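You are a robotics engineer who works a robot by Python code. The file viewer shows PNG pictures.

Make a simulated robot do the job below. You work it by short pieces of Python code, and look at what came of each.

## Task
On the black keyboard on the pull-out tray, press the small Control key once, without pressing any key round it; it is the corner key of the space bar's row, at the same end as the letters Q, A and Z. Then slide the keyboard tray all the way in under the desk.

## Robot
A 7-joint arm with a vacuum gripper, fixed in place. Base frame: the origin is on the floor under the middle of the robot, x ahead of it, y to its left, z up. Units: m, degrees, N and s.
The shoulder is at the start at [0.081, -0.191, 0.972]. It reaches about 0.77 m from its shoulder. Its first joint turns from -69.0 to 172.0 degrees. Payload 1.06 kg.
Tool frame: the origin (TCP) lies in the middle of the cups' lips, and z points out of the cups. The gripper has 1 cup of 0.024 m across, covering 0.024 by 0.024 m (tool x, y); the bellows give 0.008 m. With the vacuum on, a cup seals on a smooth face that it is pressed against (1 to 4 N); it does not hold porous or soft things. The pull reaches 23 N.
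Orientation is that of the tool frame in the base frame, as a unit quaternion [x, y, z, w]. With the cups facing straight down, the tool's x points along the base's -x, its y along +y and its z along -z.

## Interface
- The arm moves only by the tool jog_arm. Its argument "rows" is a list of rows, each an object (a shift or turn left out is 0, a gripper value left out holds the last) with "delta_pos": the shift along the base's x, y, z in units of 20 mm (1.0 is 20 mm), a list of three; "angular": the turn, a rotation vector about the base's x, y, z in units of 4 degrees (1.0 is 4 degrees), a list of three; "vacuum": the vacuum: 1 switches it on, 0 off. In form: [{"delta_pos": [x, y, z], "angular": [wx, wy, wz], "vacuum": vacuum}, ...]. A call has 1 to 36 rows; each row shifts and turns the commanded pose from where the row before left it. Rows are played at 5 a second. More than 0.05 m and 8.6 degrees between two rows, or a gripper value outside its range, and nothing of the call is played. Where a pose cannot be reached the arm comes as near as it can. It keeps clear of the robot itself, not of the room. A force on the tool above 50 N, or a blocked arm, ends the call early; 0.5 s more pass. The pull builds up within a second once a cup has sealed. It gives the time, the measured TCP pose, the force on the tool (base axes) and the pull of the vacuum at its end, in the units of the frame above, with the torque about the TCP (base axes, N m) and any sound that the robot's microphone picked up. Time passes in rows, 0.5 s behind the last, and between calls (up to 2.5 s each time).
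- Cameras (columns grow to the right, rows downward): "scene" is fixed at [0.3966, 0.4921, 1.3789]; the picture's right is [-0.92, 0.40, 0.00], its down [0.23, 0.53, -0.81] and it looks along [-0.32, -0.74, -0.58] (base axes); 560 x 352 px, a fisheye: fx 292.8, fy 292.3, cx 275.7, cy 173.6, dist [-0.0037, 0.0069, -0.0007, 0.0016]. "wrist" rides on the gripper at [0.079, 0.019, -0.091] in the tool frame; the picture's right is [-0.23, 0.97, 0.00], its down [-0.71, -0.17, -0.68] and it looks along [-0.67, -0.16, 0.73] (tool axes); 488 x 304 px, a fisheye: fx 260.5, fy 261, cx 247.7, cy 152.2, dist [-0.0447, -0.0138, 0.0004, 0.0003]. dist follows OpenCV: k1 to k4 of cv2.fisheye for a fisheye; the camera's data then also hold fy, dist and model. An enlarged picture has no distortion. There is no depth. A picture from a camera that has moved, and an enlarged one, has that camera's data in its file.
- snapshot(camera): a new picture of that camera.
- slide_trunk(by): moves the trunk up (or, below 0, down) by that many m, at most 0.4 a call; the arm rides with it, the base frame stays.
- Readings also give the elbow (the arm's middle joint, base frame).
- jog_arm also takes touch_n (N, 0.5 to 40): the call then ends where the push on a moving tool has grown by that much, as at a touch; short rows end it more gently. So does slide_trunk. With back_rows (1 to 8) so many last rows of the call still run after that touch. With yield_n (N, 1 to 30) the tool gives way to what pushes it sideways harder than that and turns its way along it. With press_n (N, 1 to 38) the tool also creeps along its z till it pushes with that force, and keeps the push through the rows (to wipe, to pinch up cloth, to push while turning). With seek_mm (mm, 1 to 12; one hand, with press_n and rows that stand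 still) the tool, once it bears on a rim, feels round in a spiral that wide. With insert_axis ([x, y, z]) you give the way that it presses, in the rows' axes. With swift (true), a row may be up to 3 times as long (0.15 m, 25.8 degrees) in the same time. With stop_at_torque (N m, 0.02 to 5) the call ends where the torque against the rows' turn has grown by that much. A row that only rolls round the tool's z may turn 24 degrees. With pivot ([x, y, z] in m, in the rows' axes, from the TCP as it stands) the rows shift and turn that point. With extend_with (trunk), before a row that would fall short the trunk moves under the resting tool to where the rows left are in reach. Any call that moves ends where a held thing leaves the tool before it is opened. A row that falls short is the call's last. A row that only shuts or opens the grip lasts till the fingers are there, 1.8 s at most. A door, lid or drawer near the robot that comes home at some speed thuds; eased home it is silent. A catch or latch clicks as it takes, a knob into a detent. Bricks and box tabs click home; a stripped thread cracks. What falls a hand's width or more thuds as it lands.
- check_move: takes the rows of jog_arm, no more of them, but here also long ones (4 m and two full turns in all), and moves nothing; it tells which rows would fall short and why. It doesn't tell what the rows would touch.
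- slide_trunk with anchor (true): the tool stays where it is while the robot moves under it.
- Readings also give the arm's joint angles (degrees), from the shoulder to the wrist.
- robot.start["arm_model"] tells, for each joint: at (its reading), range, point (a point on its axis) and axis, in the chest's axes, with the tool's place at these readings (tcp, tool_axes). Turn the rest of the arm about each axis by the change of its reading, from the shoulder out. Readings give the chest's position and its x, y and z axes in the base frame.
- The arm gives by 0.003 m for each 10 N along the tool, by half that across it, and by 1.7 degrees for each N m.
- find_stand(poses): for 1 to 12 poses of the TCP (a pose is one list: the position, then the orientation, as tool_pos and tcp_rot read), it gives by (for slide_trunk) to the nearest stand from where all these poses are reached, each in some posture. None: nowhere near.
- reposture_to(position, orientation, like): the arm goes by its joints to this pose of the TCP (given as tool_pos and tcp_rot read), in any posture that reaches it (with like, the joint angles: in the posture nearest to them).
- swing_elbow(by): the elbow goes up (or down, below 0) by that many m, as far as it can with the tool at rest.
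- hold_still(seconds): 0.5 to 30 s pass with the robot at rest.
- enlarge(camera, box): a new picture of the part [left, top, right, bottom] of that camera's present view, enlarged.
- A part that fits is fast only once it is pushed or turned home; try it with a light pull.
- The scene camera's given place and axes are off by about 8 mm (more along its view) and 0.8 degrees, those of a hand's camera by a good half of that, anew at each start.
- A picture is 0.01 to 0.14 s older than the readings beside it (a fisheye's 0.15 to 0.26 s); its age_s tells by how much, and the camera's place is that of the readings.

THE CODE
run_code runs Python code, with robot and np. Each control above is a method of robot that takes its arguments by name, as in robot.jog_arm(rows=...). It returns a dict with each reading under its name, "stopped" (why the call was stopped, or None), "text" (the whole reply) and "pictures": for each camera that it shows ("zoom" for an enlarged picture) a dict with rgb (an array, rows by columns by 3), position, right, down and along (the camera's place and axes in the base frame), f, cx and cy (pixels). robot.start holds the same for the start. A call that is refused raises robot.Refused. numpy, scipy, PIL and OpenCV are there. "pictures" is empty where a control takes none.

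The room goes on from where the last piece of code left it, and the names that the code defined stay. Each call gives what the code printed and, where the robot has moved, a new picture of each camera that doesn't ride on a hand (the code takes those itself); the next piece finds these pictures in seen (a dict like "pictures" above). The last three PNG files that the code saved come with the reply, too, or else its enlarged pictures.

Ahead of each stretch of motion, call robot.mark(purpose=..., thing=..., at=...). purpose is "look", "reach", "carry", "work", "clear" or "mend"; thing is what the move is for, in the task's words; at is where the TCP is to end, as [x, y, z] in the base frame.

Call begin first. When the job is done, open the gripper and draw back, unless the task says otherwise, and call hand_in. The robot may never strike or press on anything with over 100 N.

Request:
begin()

```text
The code runs in /workdir/runs/start0.
t: 0.0
tool_pos: [0.2397, -0.3188, 0.9623]
tcp_rot: [0.001, 1.0, 0.0, 0.001]
ft_force: [0.2, -0.5, -0.4]
moment: [0.02, 0.0, 0.02]
pull: 0.2
joint angles: [79.6, 118.1, -19.6, 127.0, -56.9, 99.1, -155.7]
elbow: [0.0083, -0.4634, 1.0857]
trunk travel left (down, up): [-0.263, 0.23]
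chest position: [0.0644, 0.0, 0.9833]
chest axes: [[0.8198, -0.0002, -0.5727], [0.0002, 1.0, 0.0], [0.5727, -0.0001, 0.8198]]
at 0 s; pictures: scene
```

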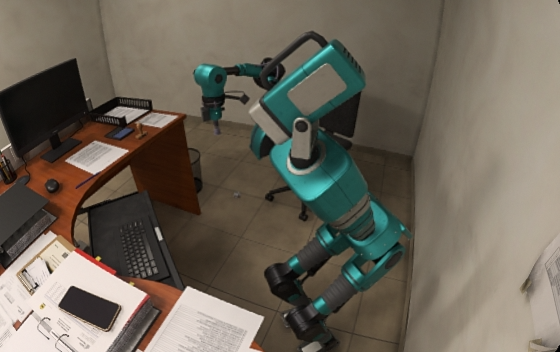

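```python
from PIL import Image
print(robot.start.keys())
print(robot.start['text'])
print(robot.start['arm_model'])
s=robot.start['pictures']['scene']
print({k:v for k,v in s.items() if k!='rgb'})
w=robot.snapshot(camera='wrist'); print(w['text'])
w0=w['pictures']['wrist']
print({k:v for k,v in w0.items() if k!='rgb'})
Image.fromarray(w0['rgb']).resize((976,608),Image.LANCZOS).save('w0.png')
z=robot.enlarge(camera='scene',box=[60,170,220,310]); print(z['text'])
z0=z['pictures']['zoom']
print({k:v for k,v in z0.items() if k!='rgb'}, z0['rgb'].shape)
Image.fromarray(z0['rgb']).save('z0.png')
Image.fromarray(s['rgb']).resize((1120,704),Image.LANCZOS).save('s0.png')
```

```text
dict_keys(['stopped', 'text', 't', 'tool_pos', 'tcp_rot', 'ft_force', 'moment', 'pull', 'joint angles', 'elbow', 'trunk travel left (down, up)', 'chest position', 'chest axes', 'pictures', 'arm_model'])
t: 0.0
tool_pos: [0.2397, -0.3188, 0.9623]
tcp_rot: [0.001, 1.0, 0.0, 0.001]
ft_force: [0.2, -0.5, -0.4]
moment: [0.02, 0.0, 0.02]
pull: 0.2
joint angles: [79.6, 118.1, -19.6, 127.0, -56.9, 99.1, -155.7]
elbow: [0.0083, -0.4634, 1.0857]
trunk travel left (down, up): [-0.263, 0.23]
chest position: [0.0644, 0.0, 0.9833]
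chest axes: [[0.8198, -0.0002, -0.5727], [0.0002, 1.0, 0.0], [0.5727, -0.0001, 0.8198]]
{'at': [79.6, 118.06, -19.56, 127.04, -56.9, 99.07, -155.69], 'range': [[-66.0, 170.0], [-23.0, 147.0], [-147.0, 147.0], [2.0, 144.0], [-164.0, 164.0], [-115.0, 115.0], [-172.0, 172.0]], 'point': [[0.02, -0.1244, 0.0], [0.02, -0.1914, 0.0], [-0.0219, -0.2713, 0.0077], [-0.1063, -0.4621, 0.0507], [-0.0514, -0.4489, 0.1253], [0.051, -0.3179, 0.2336], [0.0826, -0.3179, 0.1886]], 'axis': [[0.0, -1.0, 0.0], [-0.1805, 0.0, -0.9836], [-0.4627, -0.8824, 0.0849], [-0.7574, 0.4433, 0.4794], [0.6464, 0.4059, 0.6461], [-0.3367, 0.9116, -0.2357], [0.5741, 0.0003, -0.8188]], 'slides': [False, False, False, False, False, False, False], 'tcp': [0.1561, -0.3179, 0.0838], 'tool_axes': [[-0.8188, 0.0007, -0.5741], [0.0004, 1.0, 0.0007], [0.5741, 0.0003, -0.8188]]}
{'position': array([0.3966, 0.4921, 1.3789]), 'right': array([-0.917 ,  0.3988,  0.    ]), 'down': array([ 0.2326,  0.5348, -0.8124]), 'along': array([-0.324 , -0.7449, -0.5832]), 'f': 292.8, 'cx': 275.7, 'cy': 173.6, 'fy': 292.3, 'dist': array([-0.0037,  0.0069, -0.0007,  0.0016]), 'model': 'fisheye', 'age_s': 0.236}
taken
{'position': array([ 0.1614, -0.2991,  1.0544]), 'right': array([2.370e-01, 9.715e-01, 7.000e-04]), 'down': array([ 0.707 , -0.173 ,  0.6857]), 'along': array([ 0.6663, -0.162 , -0.7278]), 'f': 260.5, 'cx': 247.7, 'cy': 152.2, 'fy': 261.0, 'dist': array([-0.0447, -0.0138,  0.0004,  0.0003]), 'model': 'fisheye', 'age_s': 0.182}
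2.36 times; it has an f, cx and cy of its own
{'position': array([0.3966, 0.4921, 1.3789]), 'right': array([-0.917 ,  0.3988,  0.    ]), 'down': array([ 0.2326,  0.5348, -0.8124]), 'along': array([-0.324 , -0.7449, -0.5832]), 'f': 691.0, 'cx': 692.9, 'cy': 65.5, 'age_s': 0.236} (560, 560, 3)
at 0 s; pictures: w0.png, z0.png, s0.png
```

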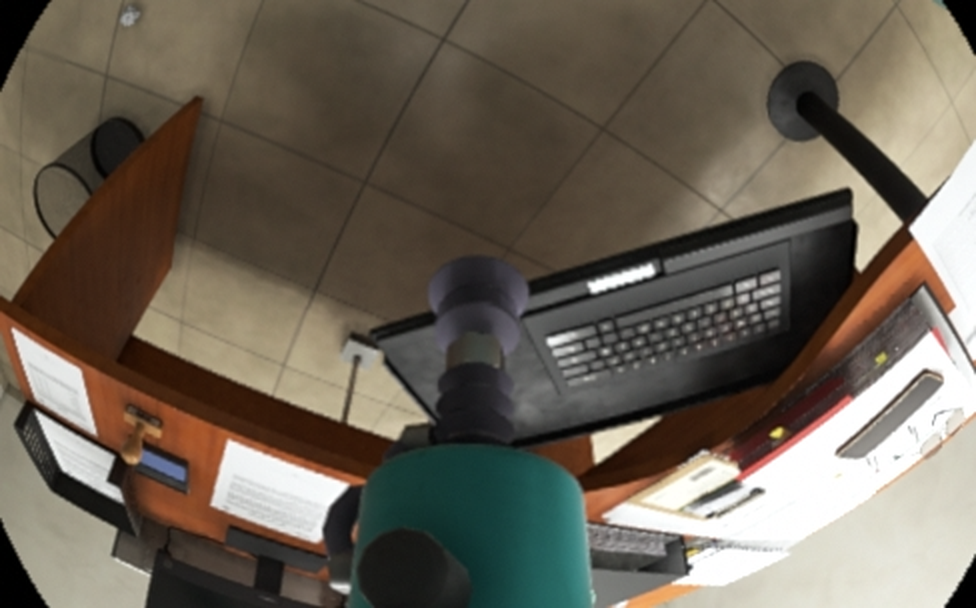

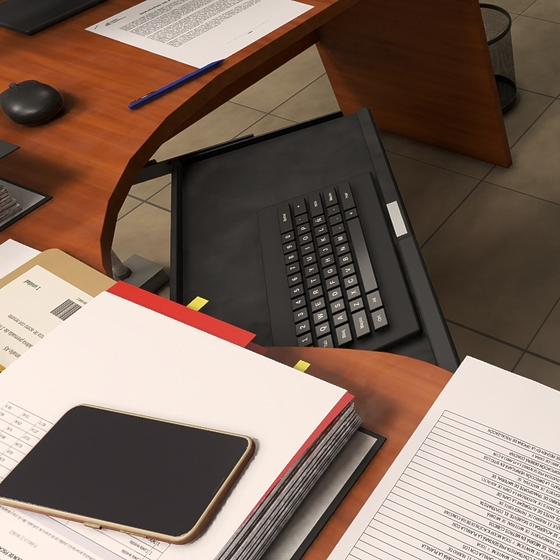

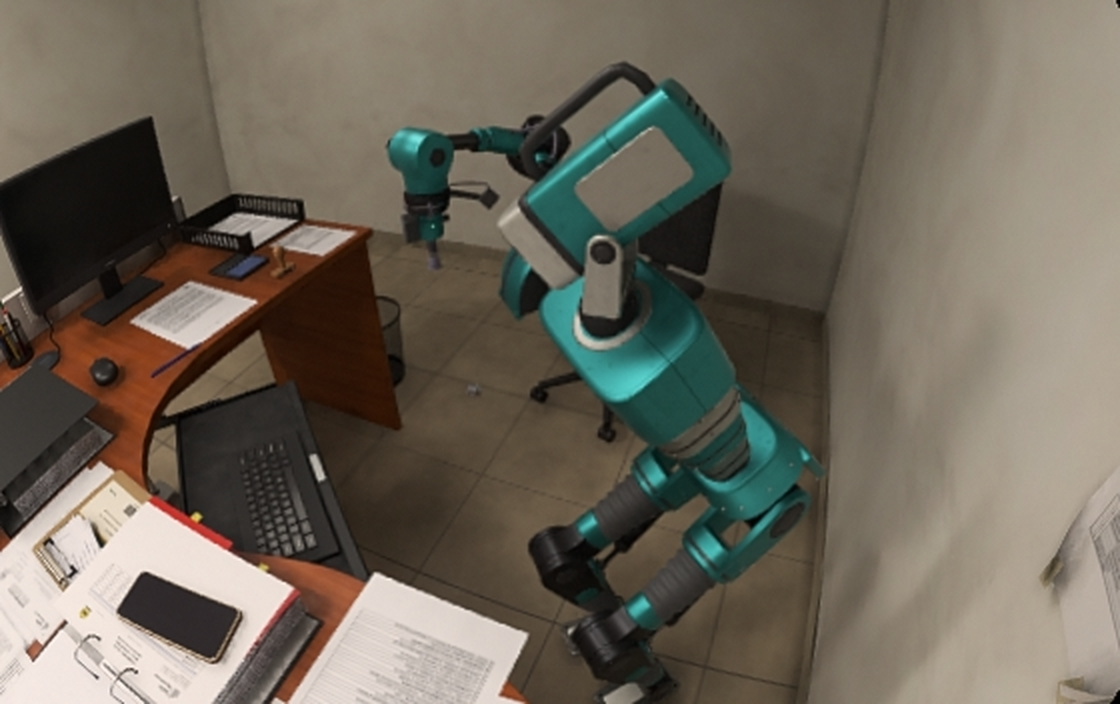

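```python
def zoom(cam,box,name=None):
    z=robot.enlarge(camera=cam,box=box); p=z['pictures']['zoom']
    print(z['text'],{k:v for k,v in p.items() if k!='rgb'},p['rgb'].shape)
    if name:
        im=Image.fromarray(p['rgb']); im.resize((im.width*2,im.height*2),Image.LANCZOS).save(name)
    return p
zs1=zoom('scene',[110,215,180,285],'a.png')
zw1=zoom('wrist',[330,100,410,180],'b.png')
zw2=zoom('wrist',[260,115,350,205],'c.png')
```

```text
5.75 times; it has an f, cx and cy of its own {'position': array([0.3966, 0.4921, 1.3789]), 'right': array([-0.917 ,  0.3988,  0.    ]), 'down': array([ 0.2326,  0.5348, -0.8124]), 'along': array([-0.324 , -0.7449, -0.5832]), 'f': 1682.5, 'cx': 1134.1, 'cy': -226.5, 'age_s': 0.236} (560, 560, 3)
4.41 times; it has an f, cx and cy of its own {'position': array([ 0.1614, -0.2991,  1.0544]), 'right': array([2.370e-01, 9.715e-01, 7.000e-04]), 'down': array([ 0.707 , -0.173 ,  0.6857]), 'along': array([ 0.6663, -0.162 , -0.7278]), 'f': 1147.7, 'cx': -377.3, 'cy': 309.9, 'age_s': 0.182} (488, 488, 3)
4.96 times; it has an f, cx and cy of its own {'position': array([ 0.1614, -0.2991,  1.0544]), 'right': array([2.370e-01, 9.715e-01, 7.000e-04]), 'down': array([ 0.707 , -0.173 ,  0.6857]), 'along': array([ 0.6663, -0.162 , -0.7278]), 'f': 1291.2, 'cx': -61.2, 'cy': 201.3, 'age_s': 0.182} (488, 488, 3)
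at 0 s; pictures: a.png, b.png, c.png
```

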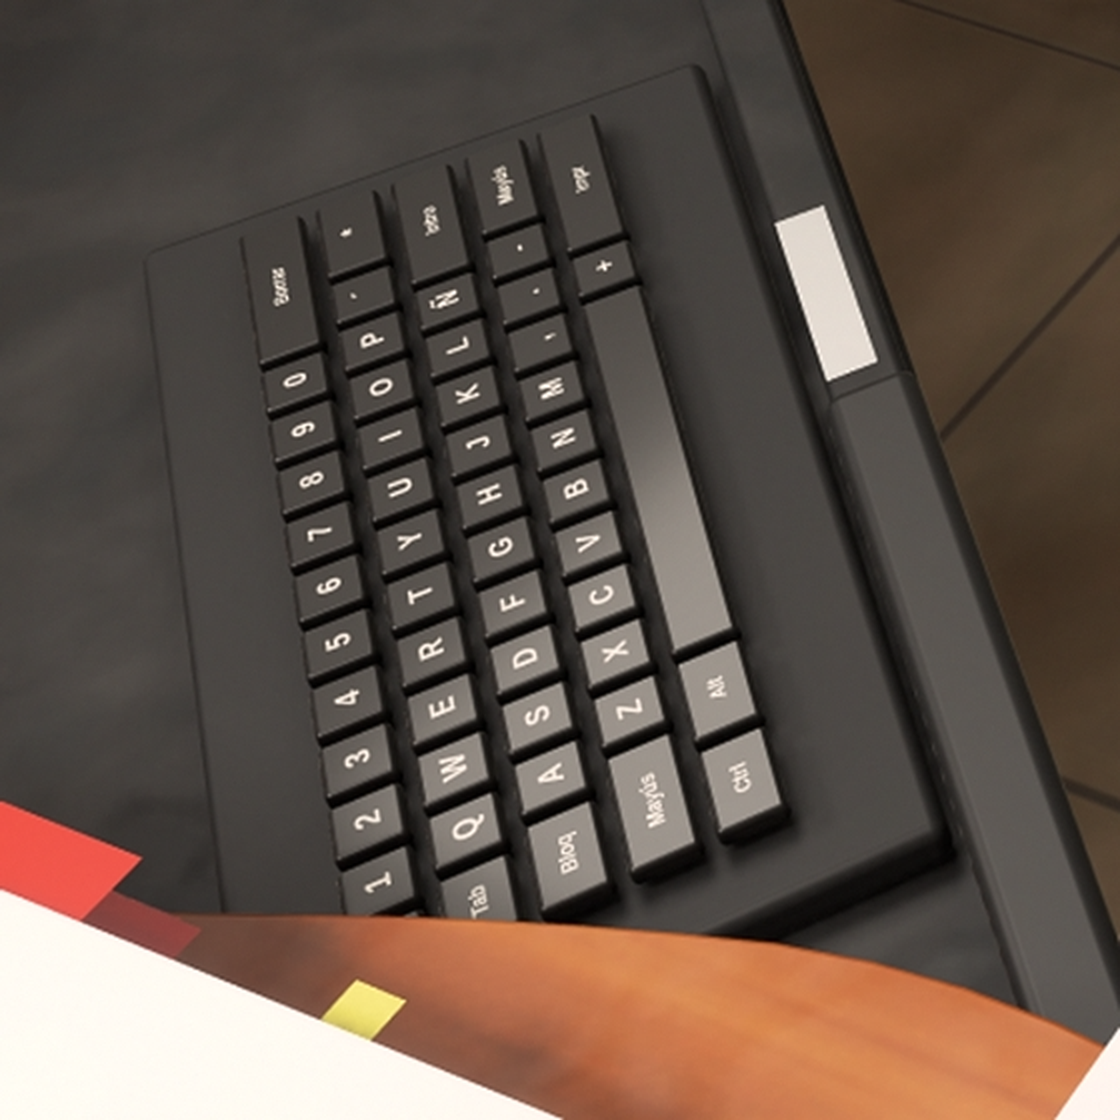

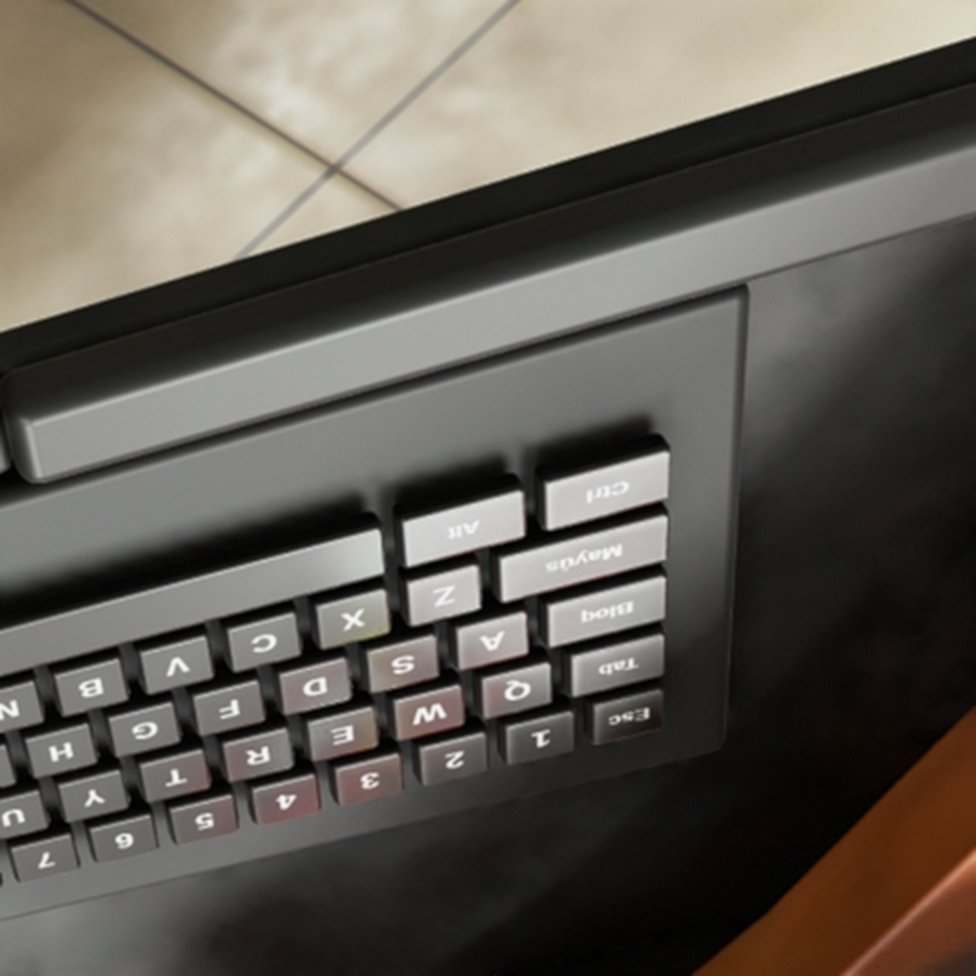

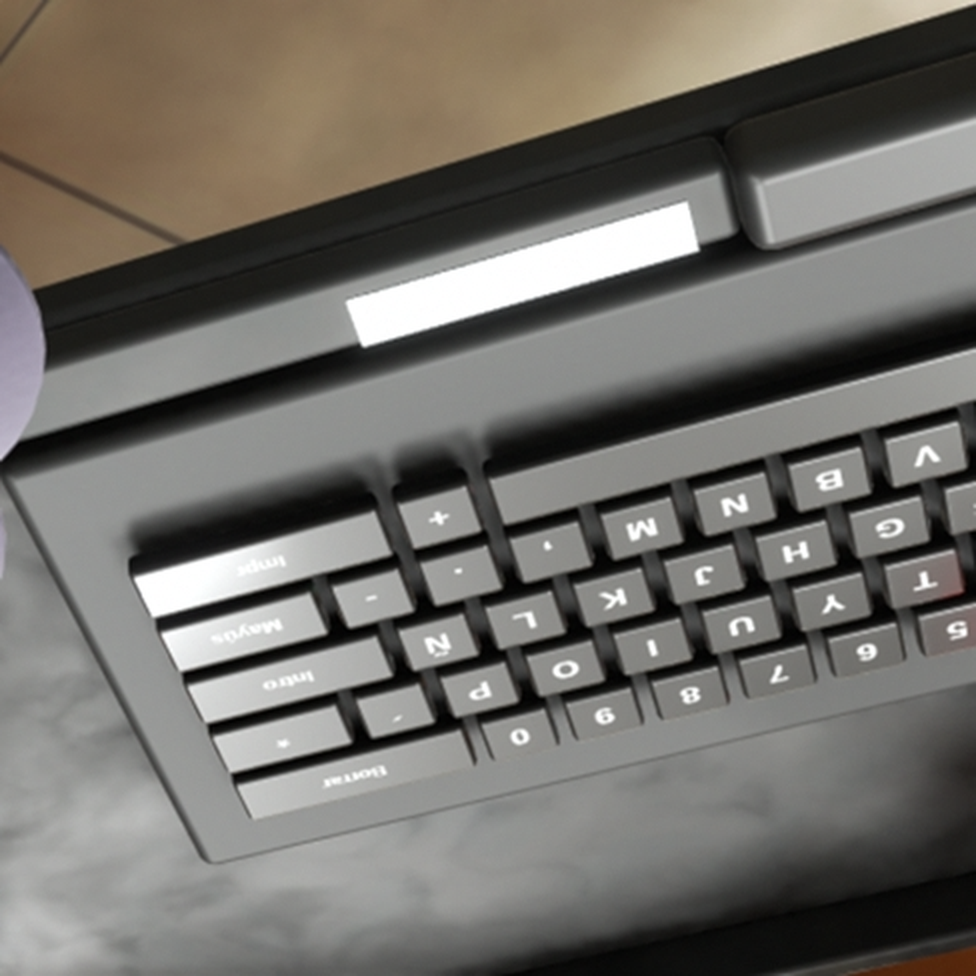

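```python
import cv2
def ray(p,u,v,sc=1):
    u=(u+0.5)/sc-0.5; v=(v+0.5)/sc-0.5
    if p.get('model')=='fisheye':
        K=np.array([[p['f'],0,p['cx']],[0,p['fy'],p['cy']],[0,0,1.]])
        x,y=cv2.fisheye.undistortPoints(np.array([[[u,v]]],float),K,np.array(p['dist'],float))[0,0]
    else:
        x=(u-p['cx'])/p['f']; y=(v-p['cy'])/p['f']
    d=x*np.array(p['right'])+y*np.array(p['down'])+np.array(p['along'])
    return np.array(p['position'],float),d/np.linalg.norm(d)
def tri(*rays):
    A=np.zeros((3,3));b=np.zeros(3)
    for o,d in rays:
        M=np.eye(3)-np.outer(d,d);A+=M;b+=M@o
    X=np.linalg.solve(A,b)
    return X,[round(float(np.linalg.norm(np.cross(X-o,d))),4) for o,d in rays]
def onz(r,z):
    o,d=r; return o+d*(z-o[2])/d[2]
np.set_printoptions(precision=4,suppress=True)
S={'Ctrl':(740,778),'Alt':(716,686),'Z':(629,708),'Q':(467,827),'1':(377,881),'A':(551,774),'B':(576,488),'6':(328,586),'G':(501,546),'Mayus':(651,800),'0':(294,380),'+':(603,265),'Impr':(580,179),'Borrar':(280,286),'M':(551,389),'P':(371,339)}
W1={'Ctrl':(607,490),'Alt':(463,529),'Z':(443,595),'Q':(517,689),'1':(541,738),'A':(492,641),'B':(91,687),'6':(124,840),'G':(144,730),'Mayus':(584,558)}
W2={'0':(519,736),'+':(438,517),'Impr':(261,566),'Borrar':(355,777),'M':(641,528),'P':(480,691)}
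P={}
for k in S:
    rw=ray(zw1,*W1[k],2) if k in W1 else ray(zw2,*W2[k],2)
    P[k],e=tri(ray(zs1,*S[k],2),rw); print(k,P[k],e)
for a,b in [((776,222),(362,347)),((824,206),(346,299)),((877,362),(689,202)),((828,381),(698,251))]:
    print('label',tri(ray(zs1,*a,2),ray(zw2,*b,2)))
zs2=zoom('scene',[70,170,170,270],'a.png')
zw3=zoom('wrist',[170,130,310,250],'b.png')
zw4=zoom('wrist',[340,70,480,210],'c.png')
```

```text
Ctrl [ 0.5384 -0.0904  0.6772] [0.0003, 0.0003]
Alt [ 0.5422 -0.1194  0.6778] [0.0003, 0.0003]
Z [ 0.5619 -0.1214  0.6776] [0.0004, 0.0004]
Q [ 0.5975 -0.1015  0.6777] [0.0001, 0.0001]
1 [ 0.6162 -0.094   0.6781] [0.0001, 0.0001]
A [ 0.5794 -0.1091  0.6778] [0.0003, 0.0003]
B [ 0.5723 -0.1974  0.6779] [0.0008, 0.0008]
6 [ 0.6296 -0.1892  0.678 ] [0.0005, 0.0005]
G [ 0.59   -0.1852  0.678 ] [0.0007, 0.0007]
Mayus [ 0.5579 -0.0924  0.6774] [0.0002, 0.0002]
0 [ 0.6401 -0.2653  0.6784] [0.001, 0.001]
+ [ 0.5638 -0.2765  0.6782] [0.0012, 0.0012]
Impr [ 0.5691 -0.3142  0.6784] [0.0016, 0.0016]
Borrar [ 0.6449 -0.303   0.6789] [0.0013, 0.0013]
M [ 0.5778 -0.2355  0.6778] [0.0011, 0.0011]
P [ 0.6217 -0.2726  0.6786] [0.0011, 0.0011]
label (array([ 0.5212, -0.286 ,  0.668 ]), [0.0017, 0.0017])
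label (array([ 0.5083, -0.2876,  0.6673]), [0.0016, 0.0016])
label (array([ 0.4994, -0.2211,  0.6675]), [0.0014, 0.0014])
label (array([ 0.5123, -0.2197,  0.6674]), [0.0015, 0.0015])
3.75 times; it has an f, cx and cy of its own {'position': array([0.3966, 0.4921, 1.3789]), 'right': array([-0.917 ,  0.3988,  0.    ]), 'down': array([ 0.2326,  0.5348, -0.8124]), 'along': array([-0.324 , -0.7449, -0.5832]), 'f': 1097.6, 'cx': 974.1, 'cy': 59.1, 'age_s': 0.236} (560, 560, 3)
3.19 times; it has an f, cx and cy of its own {'position': array([ 0.1614, -0.2991,  1.0544]), 'right': array([0.237 , 0.9715, 0.0007]), 'down': array([ 0.707 , -0.173 ,  0.6857]), 'along': array([ 0.6663, -0.162 , -0.7278]), 'f': 832.0, 'cx': 272.3, 'cy': 109.1, 'age_s': 0.182} (488, 488, 3)
1.69 times; it has an f, cx and cy of its own {'position': array([ 0.1614, -0.2991,  1.0544]), 'right': array([0.237 , 0.9715, 0.0007]), 'down': array([ 0.707 , -0.173 ,  0.6857]), 'along': array([ 0.6663, -0.162 , -0.7278]), 'f': 439.4, 'cx': -163.9, 'cy': 281.5, 'age_s': 0.182} (488, 488, 3)
at 0 s; pictures: a.png, b.png, c.png
```

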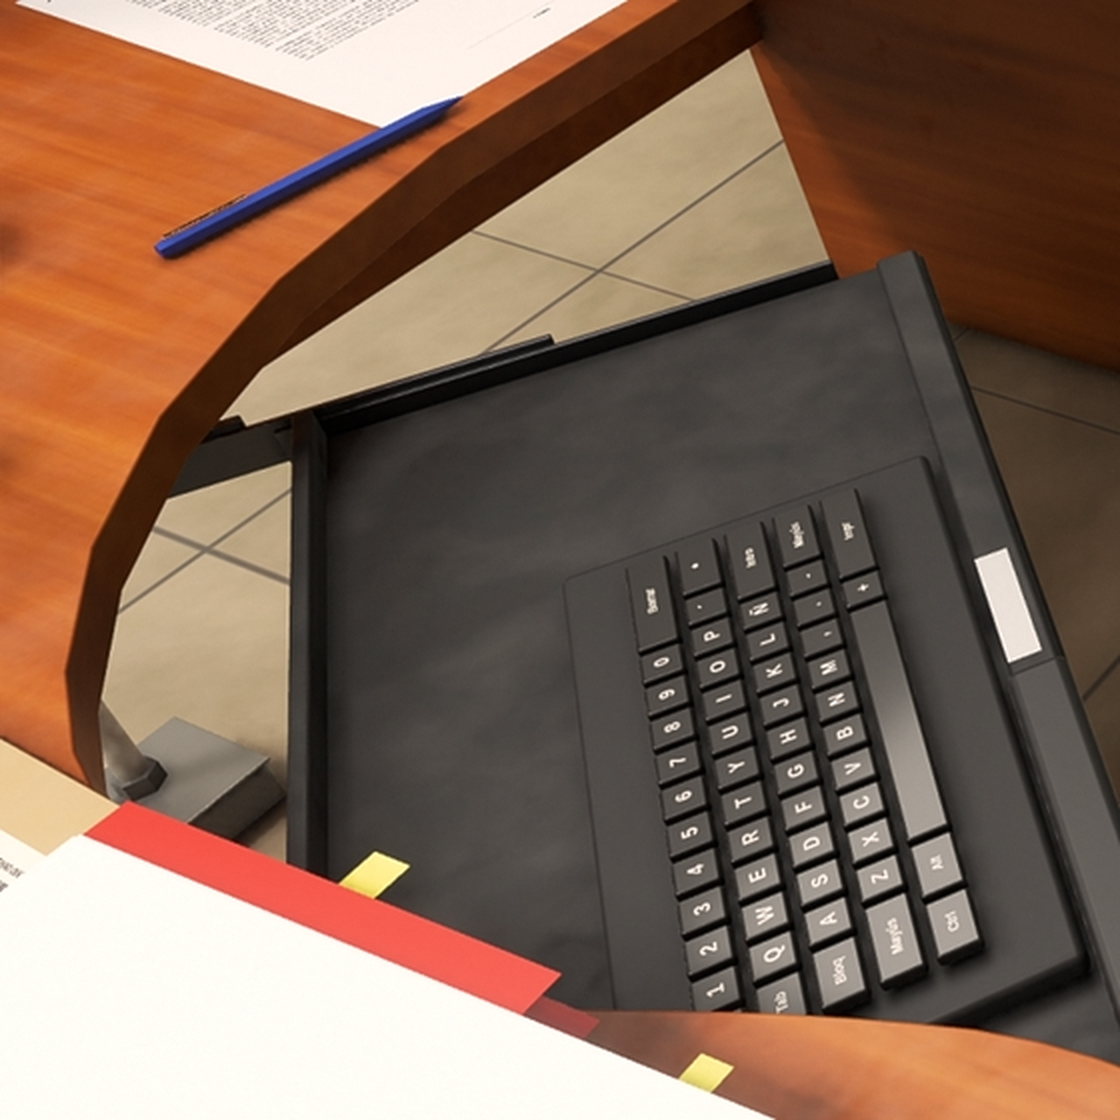

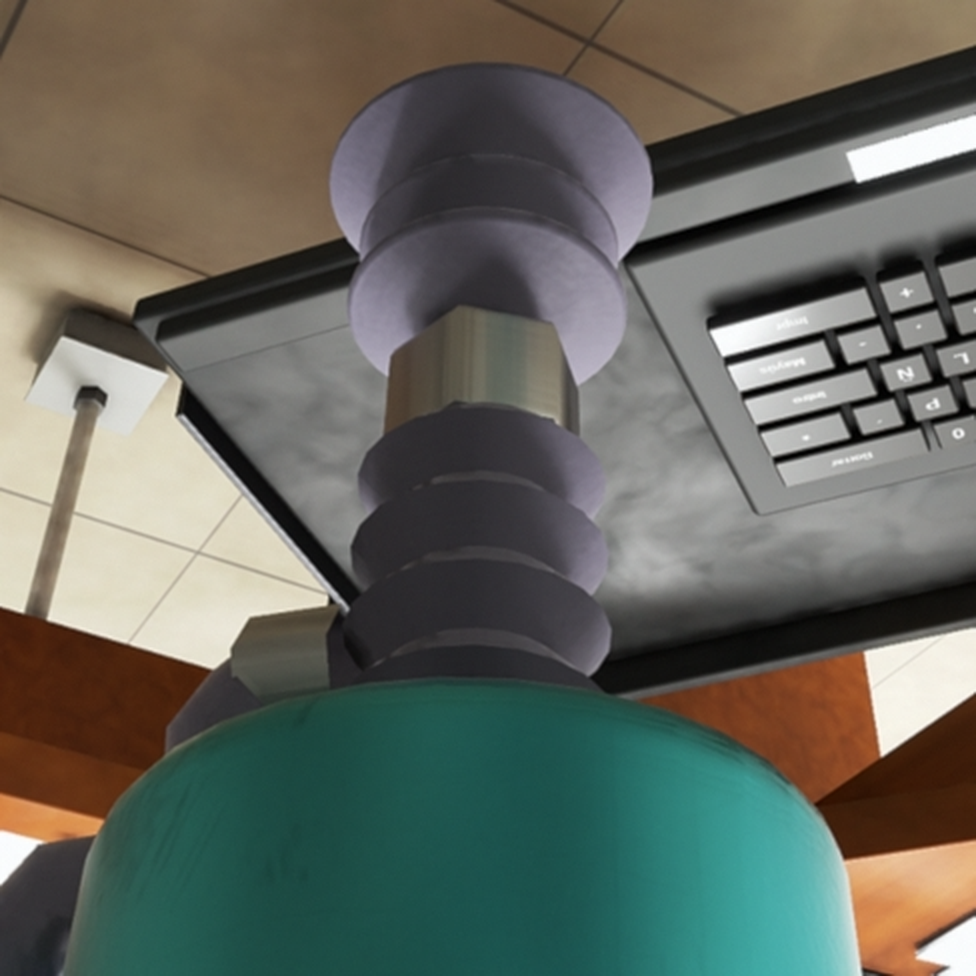

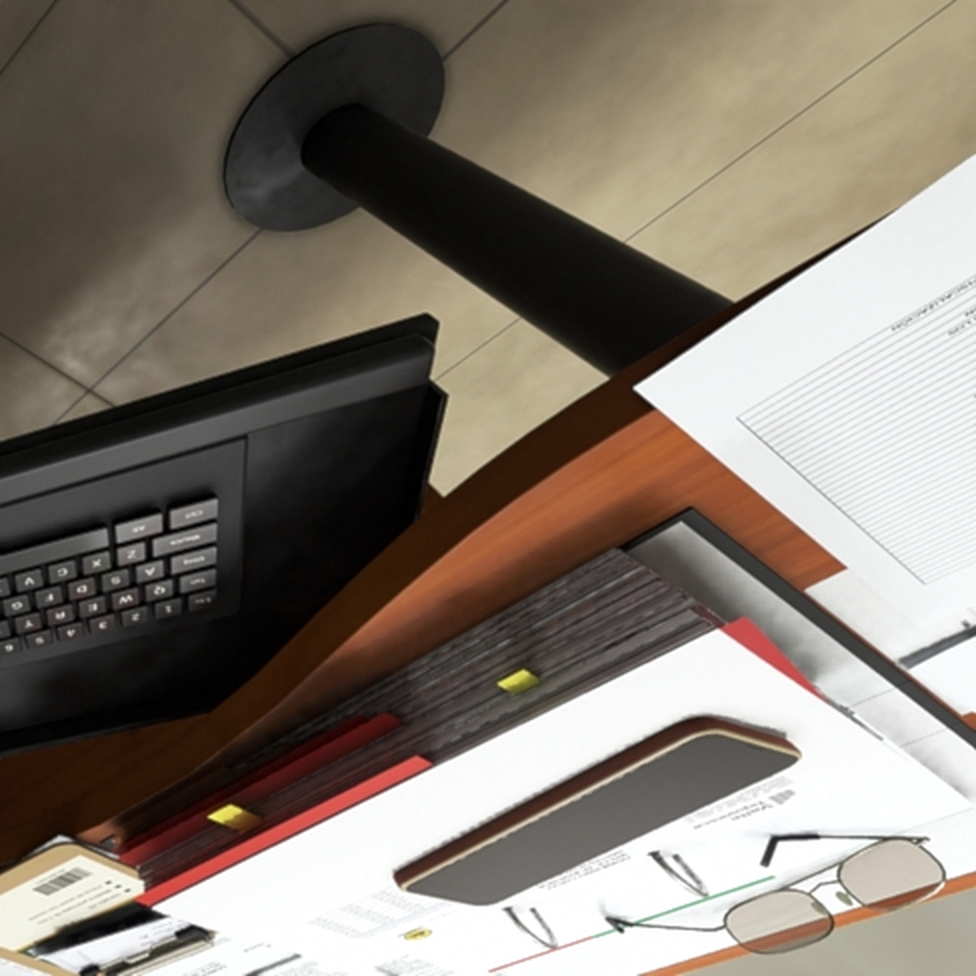

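```python
def proj(p,X):
    X=np.atleast_2d(X)-np.array(p['position'])
    x=X@np.array(p['right']);y=X@np.array(p['down']);z=X@np.array(p['along'])
    if p.get('model')=='fisheye':
        r=np.hypot(x,y);th=np.arctan2(r,z);k=p['dist']
        td=th*(1+k[0]*th**2+k[1]*th**4+k[2]*th**6+k[3]*th**8)
        return np.c_[p['cx']+p['f']*td*x/(r+1e-12),p['cy']+p['fy']*td*y/(r+1e-12)]
    return np.c_[p['cx']+p['f']*x/z,p['cy']+p['f']*y/z]
print('paper corner',tri(ray(z0,467,356),ray(zw4,633,388,2)))
print('red corner',tri(ray(zs2,560,974,2),ray(zw4,421,757,2)))
print('tray front right',tri(ray(zs2,917,252,2),ray(zw3,157,333,2)))
print('rail front right',tri(ray(zs2,832,262,2),ray(zw3,177,412,2)))
print('kb corner FR',tri(ray(zs2,925,455,2),ray(zw3,624,262,2)))
print('kb corner BR',tri(ray(zs2,565,580,2),ray(zw3,758,514,2)))
print('kb corner FL',tri(ray(zs1,945,826,2),ray(zw1,746,292,2)))
def ortho(p,z,xr=(0.2,1.2),yr=(-0.8,0.4),res=0.00125):
    xs=np.arange(xr[1],xr[0],-res);ys=np.arange(yr[1],yr[0],-res)
    XX,YY=np.meshgrid(xs,ys,indexing='ij')
    uv=proj(p,np.c_[XX.ravel(),YY.ravel(),np.full(XX.size,z)]).astype(np.float32)
    im=cv2.remap(np.ascontiguousarray(p['rgb']),uv[:,0].reshape(XX.shape),uv[:,1].reshape(XX.shape),cv2.INTER_CUBIC)
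    return im,xs,ys
def grid(im,xs,ys,step=0.1):
    im=im.copy();res=xs[0]-xs[1]
    for x in np.arange(np.ceil(xs[-1]/step)*step,xs[0],step):
        r=int(round((xs[0]-x)/res));cv2.line(im,(0,r),(im.shape[1],r),(0,255,255),1);cv2.putText(im,'%.3g'%x,(2,r-2),0,0.45,(0,255,0),1)
    for y in np.arange(np.ceil(ys[-1]/step)*step,ys[0],step):
        c=int(round((ys[0]-y)/res));cv2.line(im,(c,0),(c,im.shape[0]),(0,255,255),1);cv2.putText(im,'%.2f'%y,(c+2,12),0,0.45,(0,255,0),1)
    return im
zs3=zoom('scene',[0,100,250,350])
Image.fromarray(grid(*ortho(zs3,0.76))).save('a.png')
Image.fromarray(grid(*ortho(zs3,0.667))).save('b.png')
Image.fromarray(grid(*ortho(w0,0.667))).save('c.png')
```

```text
paper corner (array([0.4476, 0.0419, 0.739 ]), [0.0001, 0.0001])
red corner (array([ 0.6207, -0.0181,  0.7964]), [0.0005, 0.0005])
tray front right (array([ 0.5345, -0.5253,  0.6663]), [0.0024, 0.0024])
rail front right (array([ 0.5749, -0.5344,  0.6662]), [0.0026, 0.0026])
kb corner FR (array([ 0.538 , -0.3636,  0.6677]), [0.002, 0.002])
kb corner BR (array([ 0.6828, -0.342 ,  0.6687]), [0.0012, 0.0012])
kb corner FL (array([ 0.4973, -0.0658,  0.6678]), [0.0012, 0.0012])
1.19 times; it has an f, cx and cy of its own {'position': array([0.3966, 0.4921, 1.3789]), 'right': array([-0.917 ,  0.3988,  0.    ]), 'down': array([ 0.2326,  0.5348, -0.8124]), 'along': array([-0.324 , -0.7449, -0.5832]), 'f': 349.2, 'cx': 590.8, 'cy': 156.4, 'age_s': 0.236} (560, 560, 3)
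at 0 s; pictures: a.png, b.png, c.png
```

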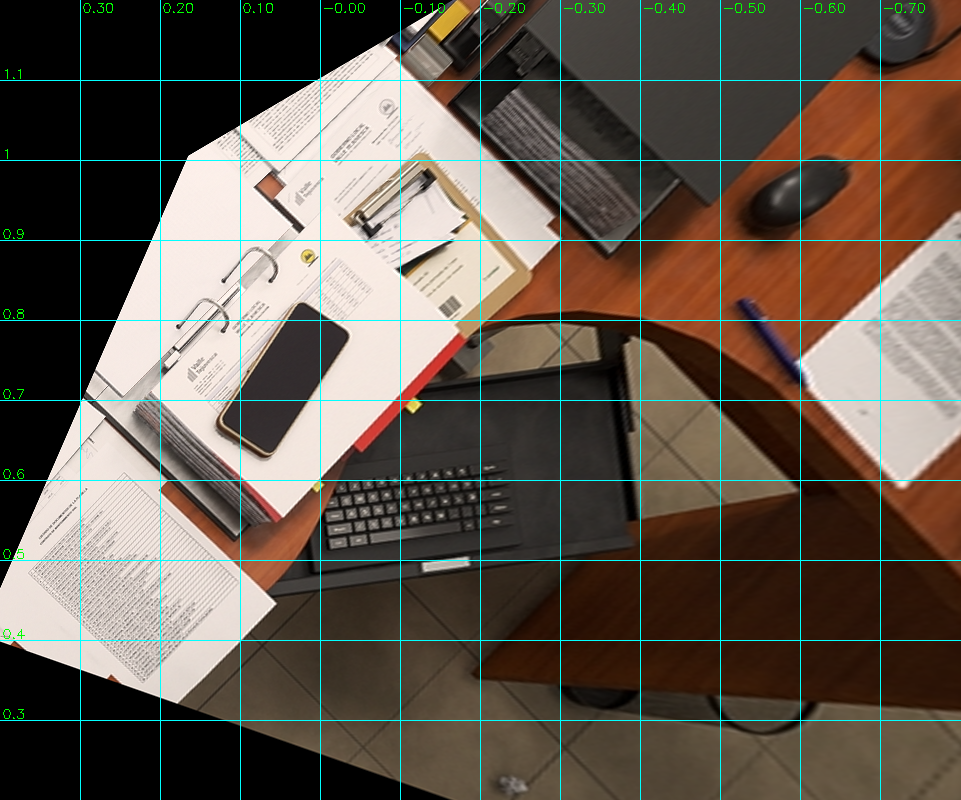

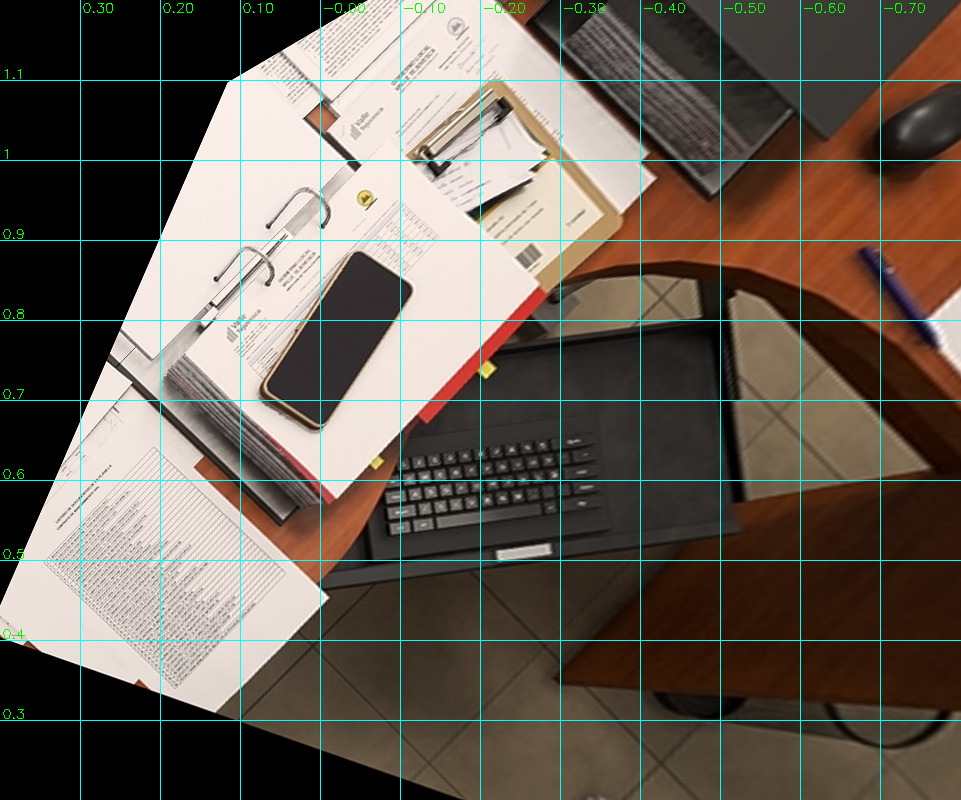

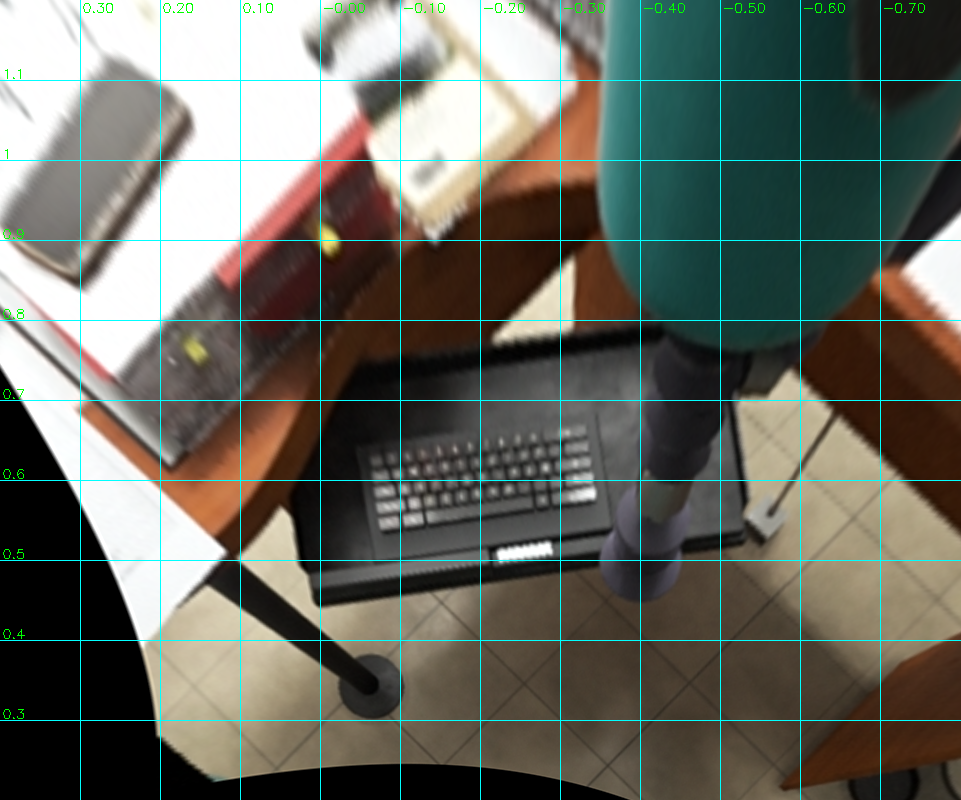

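```python
zh=zoom('scene',[180,55,265,140],'a.png')
Image.fromarray(grid(*ortho(z0,0.74,xr=(0.35,0.95),yr=(-0.65,0.15),res=0.0008),step=0.05)).save('b.png')
zf=zoom('wrist',[390,80,440,130],'c.png')
print(proj(zh,np.array([robot.start['tool_pos'],w0['position']]))*2)
```

```text
5.77 times; it has an f, cx and cy of its own {'position': array([0.3966, 0.4921, 1.3789]), 'right': array([-0.917 ,  0.3988,  0.    ]), 'down': array([ 0.2326,  0.5348, -0.8124]), 'along': array([-0.324 , -0.7449, -0.5832]), 'f': 1689.3, 'cx': 614.9, 'cy': 755.3, 'age_s': 0.236} (560, 560, 3)
4.96 times; it has an f, cx and cy of its own {'position': array([ 0.1614, -0.2991,  1.0544]), 'right': array([0.237 , 0.9715, 0.0007]), 'down': array([ 0.707 , -0.173 ,  0.6857]), 'along': array([ 0.6663, -0.162 , -0.7278]), 'f': 1293.0, 'cx': -803.9, 'cy': 548.2, 'age_s': 0.182} (488, 488, 3)
[[ 554.2968 1014.9373]
 [ 835.1423  663.9226]]
at 0 s; pictures: a.png, b.png, c.png
```

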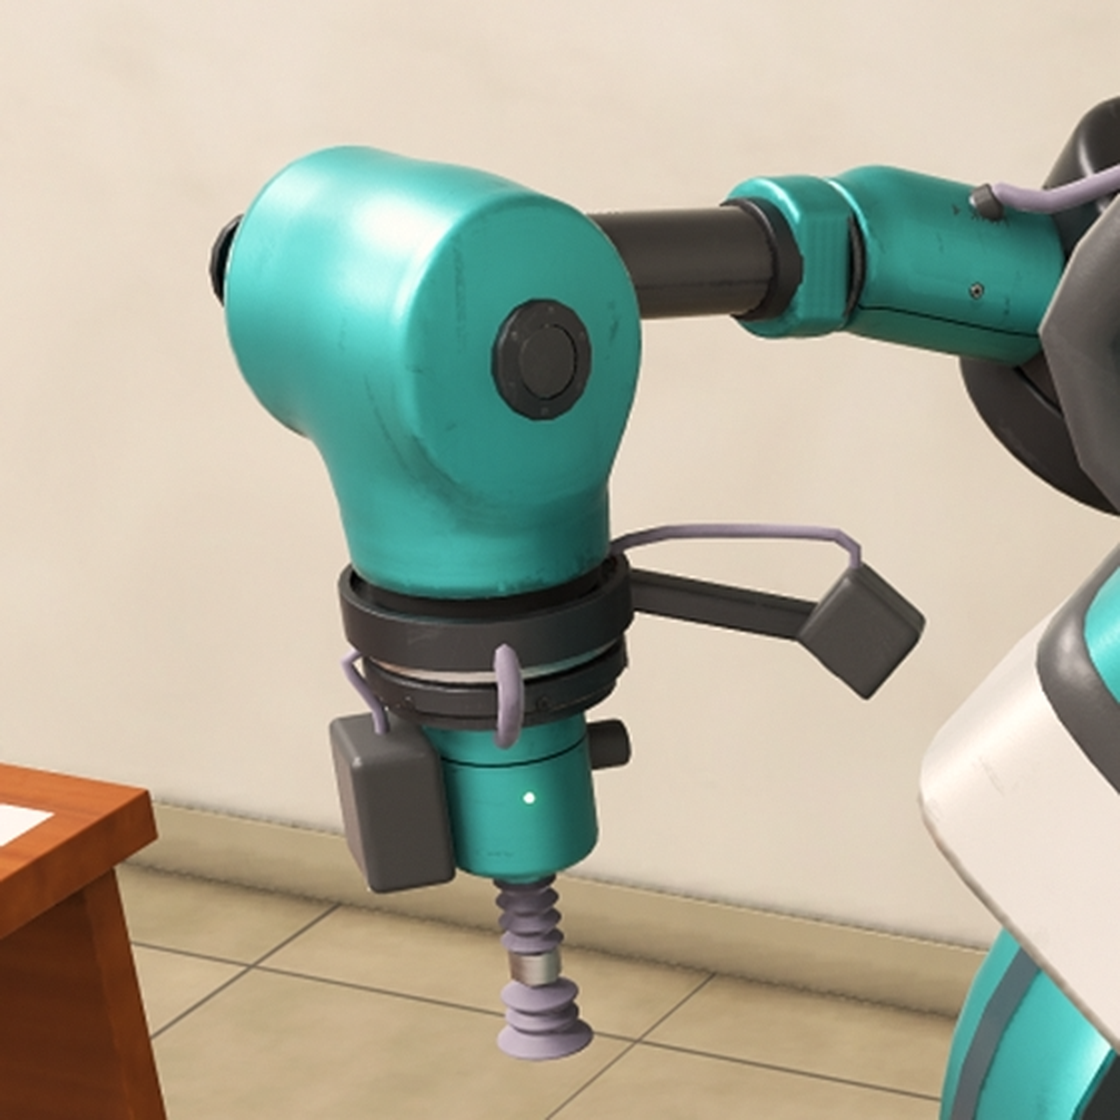

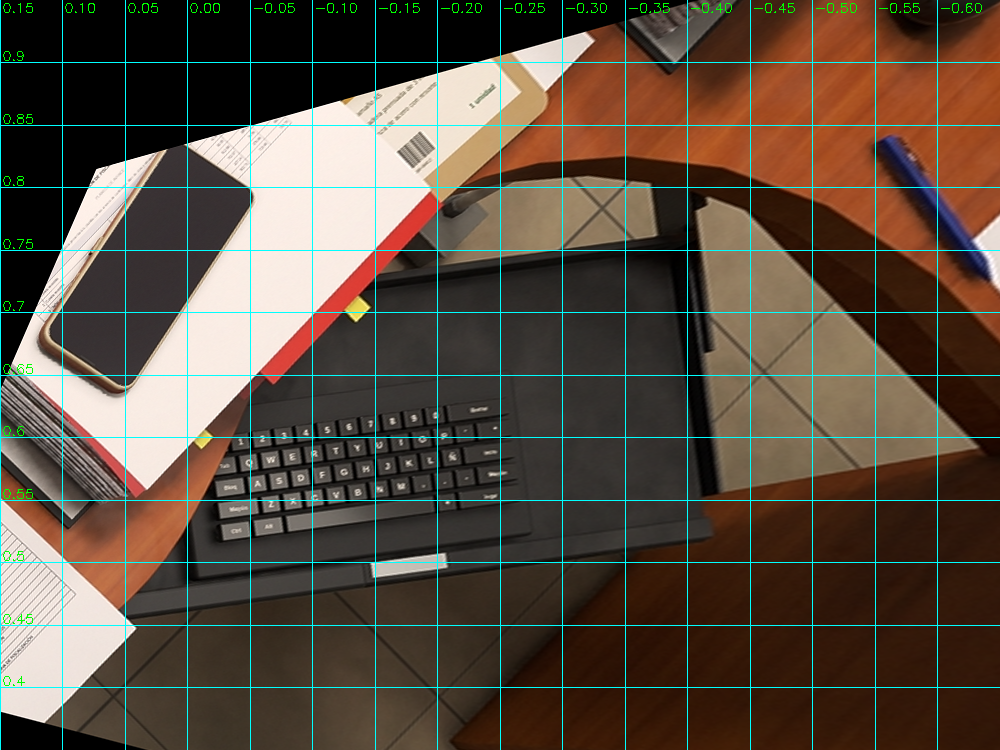

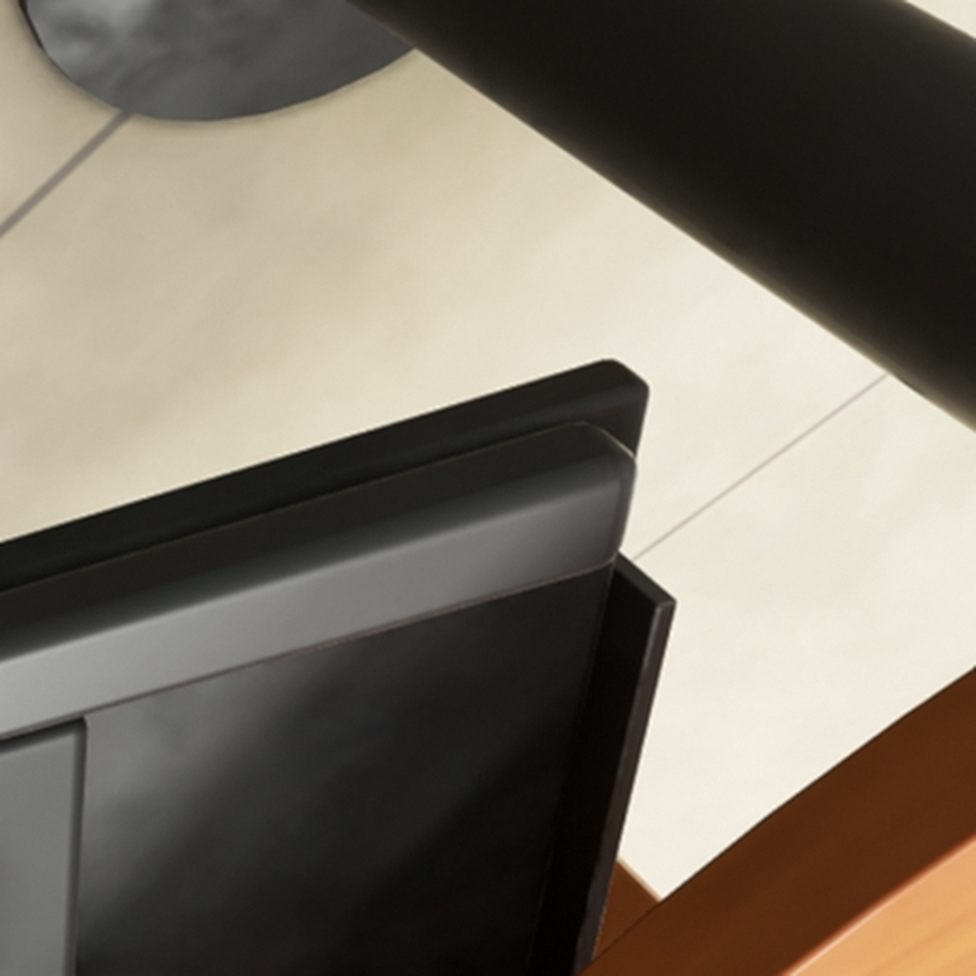

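```python
from scipy.spatial.transform import Rotation as R, Slerp
for n,uv,zz in [('inner',(832,262),0.666),('mid',(550,336),0.668),('outer',(239,417),0.670),('trayback',(297,414),0.667)]:
    print(n,onz(ray(zs2,*uv,2),zz))
yaw=np.degrees(np.arctan2(P['Impr'][0]-P['Ctrl'][0],-(P['Impr'][1]-P['Ctrl'][1])));print(yaw)
ex=np.array([np.cos(np.radians(yaw)),np.sin(np.radians(yaw)),0]);ey=np.array([-ex[1],ex[0],0]);ez=np.array([0,0,1.])
Rd=R.from_quat([0,1,0,0])
def ori(tilt,yw=yaw,roll=0): return R.from_euler('z',yw,degrees=True)*R.from_euler('y',-tilt,degrees=True)*Rd*R.from_euler('z',roll,degrees=True)
def pose(p,r): return [float(a) for a in list(p)+list(r.as_quat())]
F=np.array([0.497,-0.258,0.655])
for tilt in (45,60,70,80,90):
    r=robot.find_stand(poses=[pose(P['Ctrl'],ori(0)),pose(P['Ctrl']+0.07*ez,ori(0)),pose(F-0.03*ex,ori(tilt)),pose(F+0.15*ex,ori(tilt)),pose(F+0.33*ex,ori(tilt))])
    print(tilt,r['text'])
zr=zoom('scene',[72,185,122,235],'a.png')
```

```text
inner [ 0.5733 -0.5308  0.666 ]
mid [ 0.7001 -0.5214  0.668 ]
outer [ 0.8277 -0.5124  0.67  ]
trayback [ 0.805  -0.5082  0.667 ]
7.79901652547451
45 by: -0.2
60 by: -0.2
70 by: None
80 by: -0.2
90 by: -0.2
7.05 times; it has an f, cx and cy of its own {'position': array([0.3966, 0.4921, 1.3789]), 'right': array([-0.917 ,  0.3988,  0.    ]), 'down': array([ 0.2326,  0.5348, -0.8124]), 'along': array([-0.324 , -0.7449, -0.5832]), 'f': 2064.9, 'cx': 1757.3, 'cy': -29.7, 'age_s': 0.236} (560, 560, 3)
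at 0 s; pictures: scene, a.png
```

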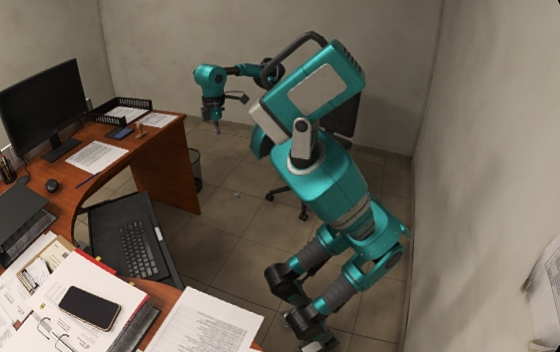

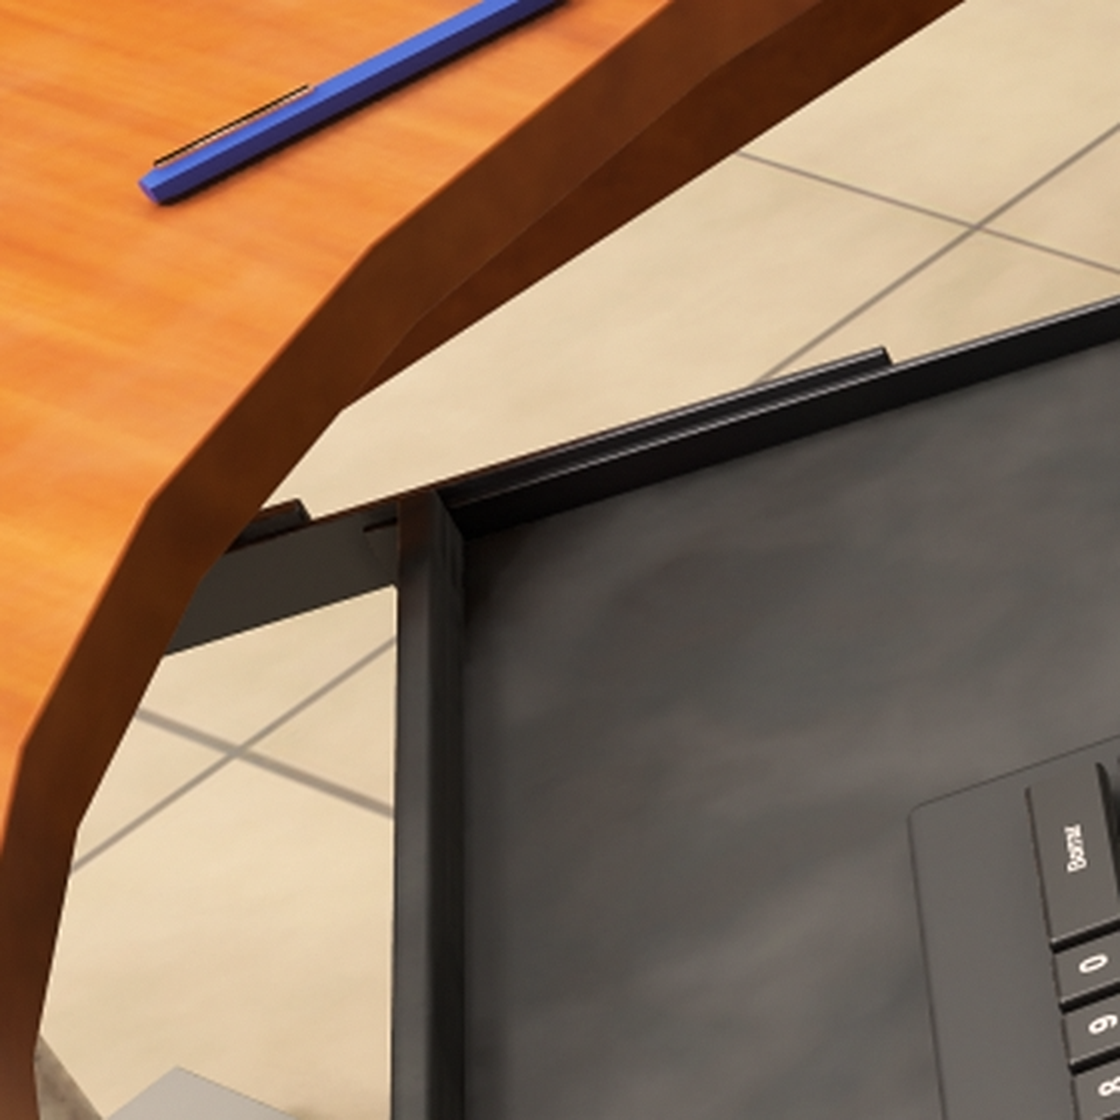

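```python
for tilt in (45,55,65,75,90):
  for L in (0.265,0.29):
    r=robot.find_stand(poses=[pose(P['Ctrl'],ori(0)),pose(P['Ctrl']+0.07*ez,ori(0)),pose(F-0.03*ex,ori(tilt)),pose(F+0.15*ex,ori(tilt)),pose(F+L*ex,ori(tilt))])
    print(tilt,L,r['text'])
print('desk leg foot',onz(ray(w0,803,100,2),0.0))
def rows_from(ps,rs,p0,r0):
    rows=[]
    for p,r in zip(ps,rs):
        rows.append({'delta_pos':[float(a) for a in (np.array(p)-p0)/0.02],'angular':[float(a) for a in (r*r0.inv()).as_rotvec(degrees=True)/4]})
        p0=np.array(p);r0=r
    return rows
p0=np.array(robot.start['tool_pos']);r0=R.from_quat(robot.start['tcp_rot'])
print(robot.check_move(rows=rows_from([P['Ctrl']+0.07*ez,P['Ctrl']-0.01*ez,P['Ctrl']+0.03*ez,F-0.04*ex,F+0.1*ex,F+0.2*ex,F+0.27*ex],[ori(0)]*3+[ori(60)]*4,p0,r0))['text'])
```

```text
45 0.265 by: -0.2
45 0.29 by: -0.2
55 0.265 by: -0.2
55 0.29 by: -0.2
65 0.265 by: -0.2
65 0.29 by: -0.2
75 0.265 by: -0.1
75 0.29 by: -0.1
90 0.265 by: -0.2
90 0.29 by: -0.2
desk leg foot [0.6487 0.3383 0.    ]
would fall short: row 1, 2, 3, 4, 5, 6, 7 (row 1: joint 2 at its end (1 is at the shoulder); short by 0.036 m and 1.0 degrees; another posture of the arm reaches the last pose; with extend_with the robot looks for a place from which the rows are in reach)
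at 0 s; pictures: scene
```

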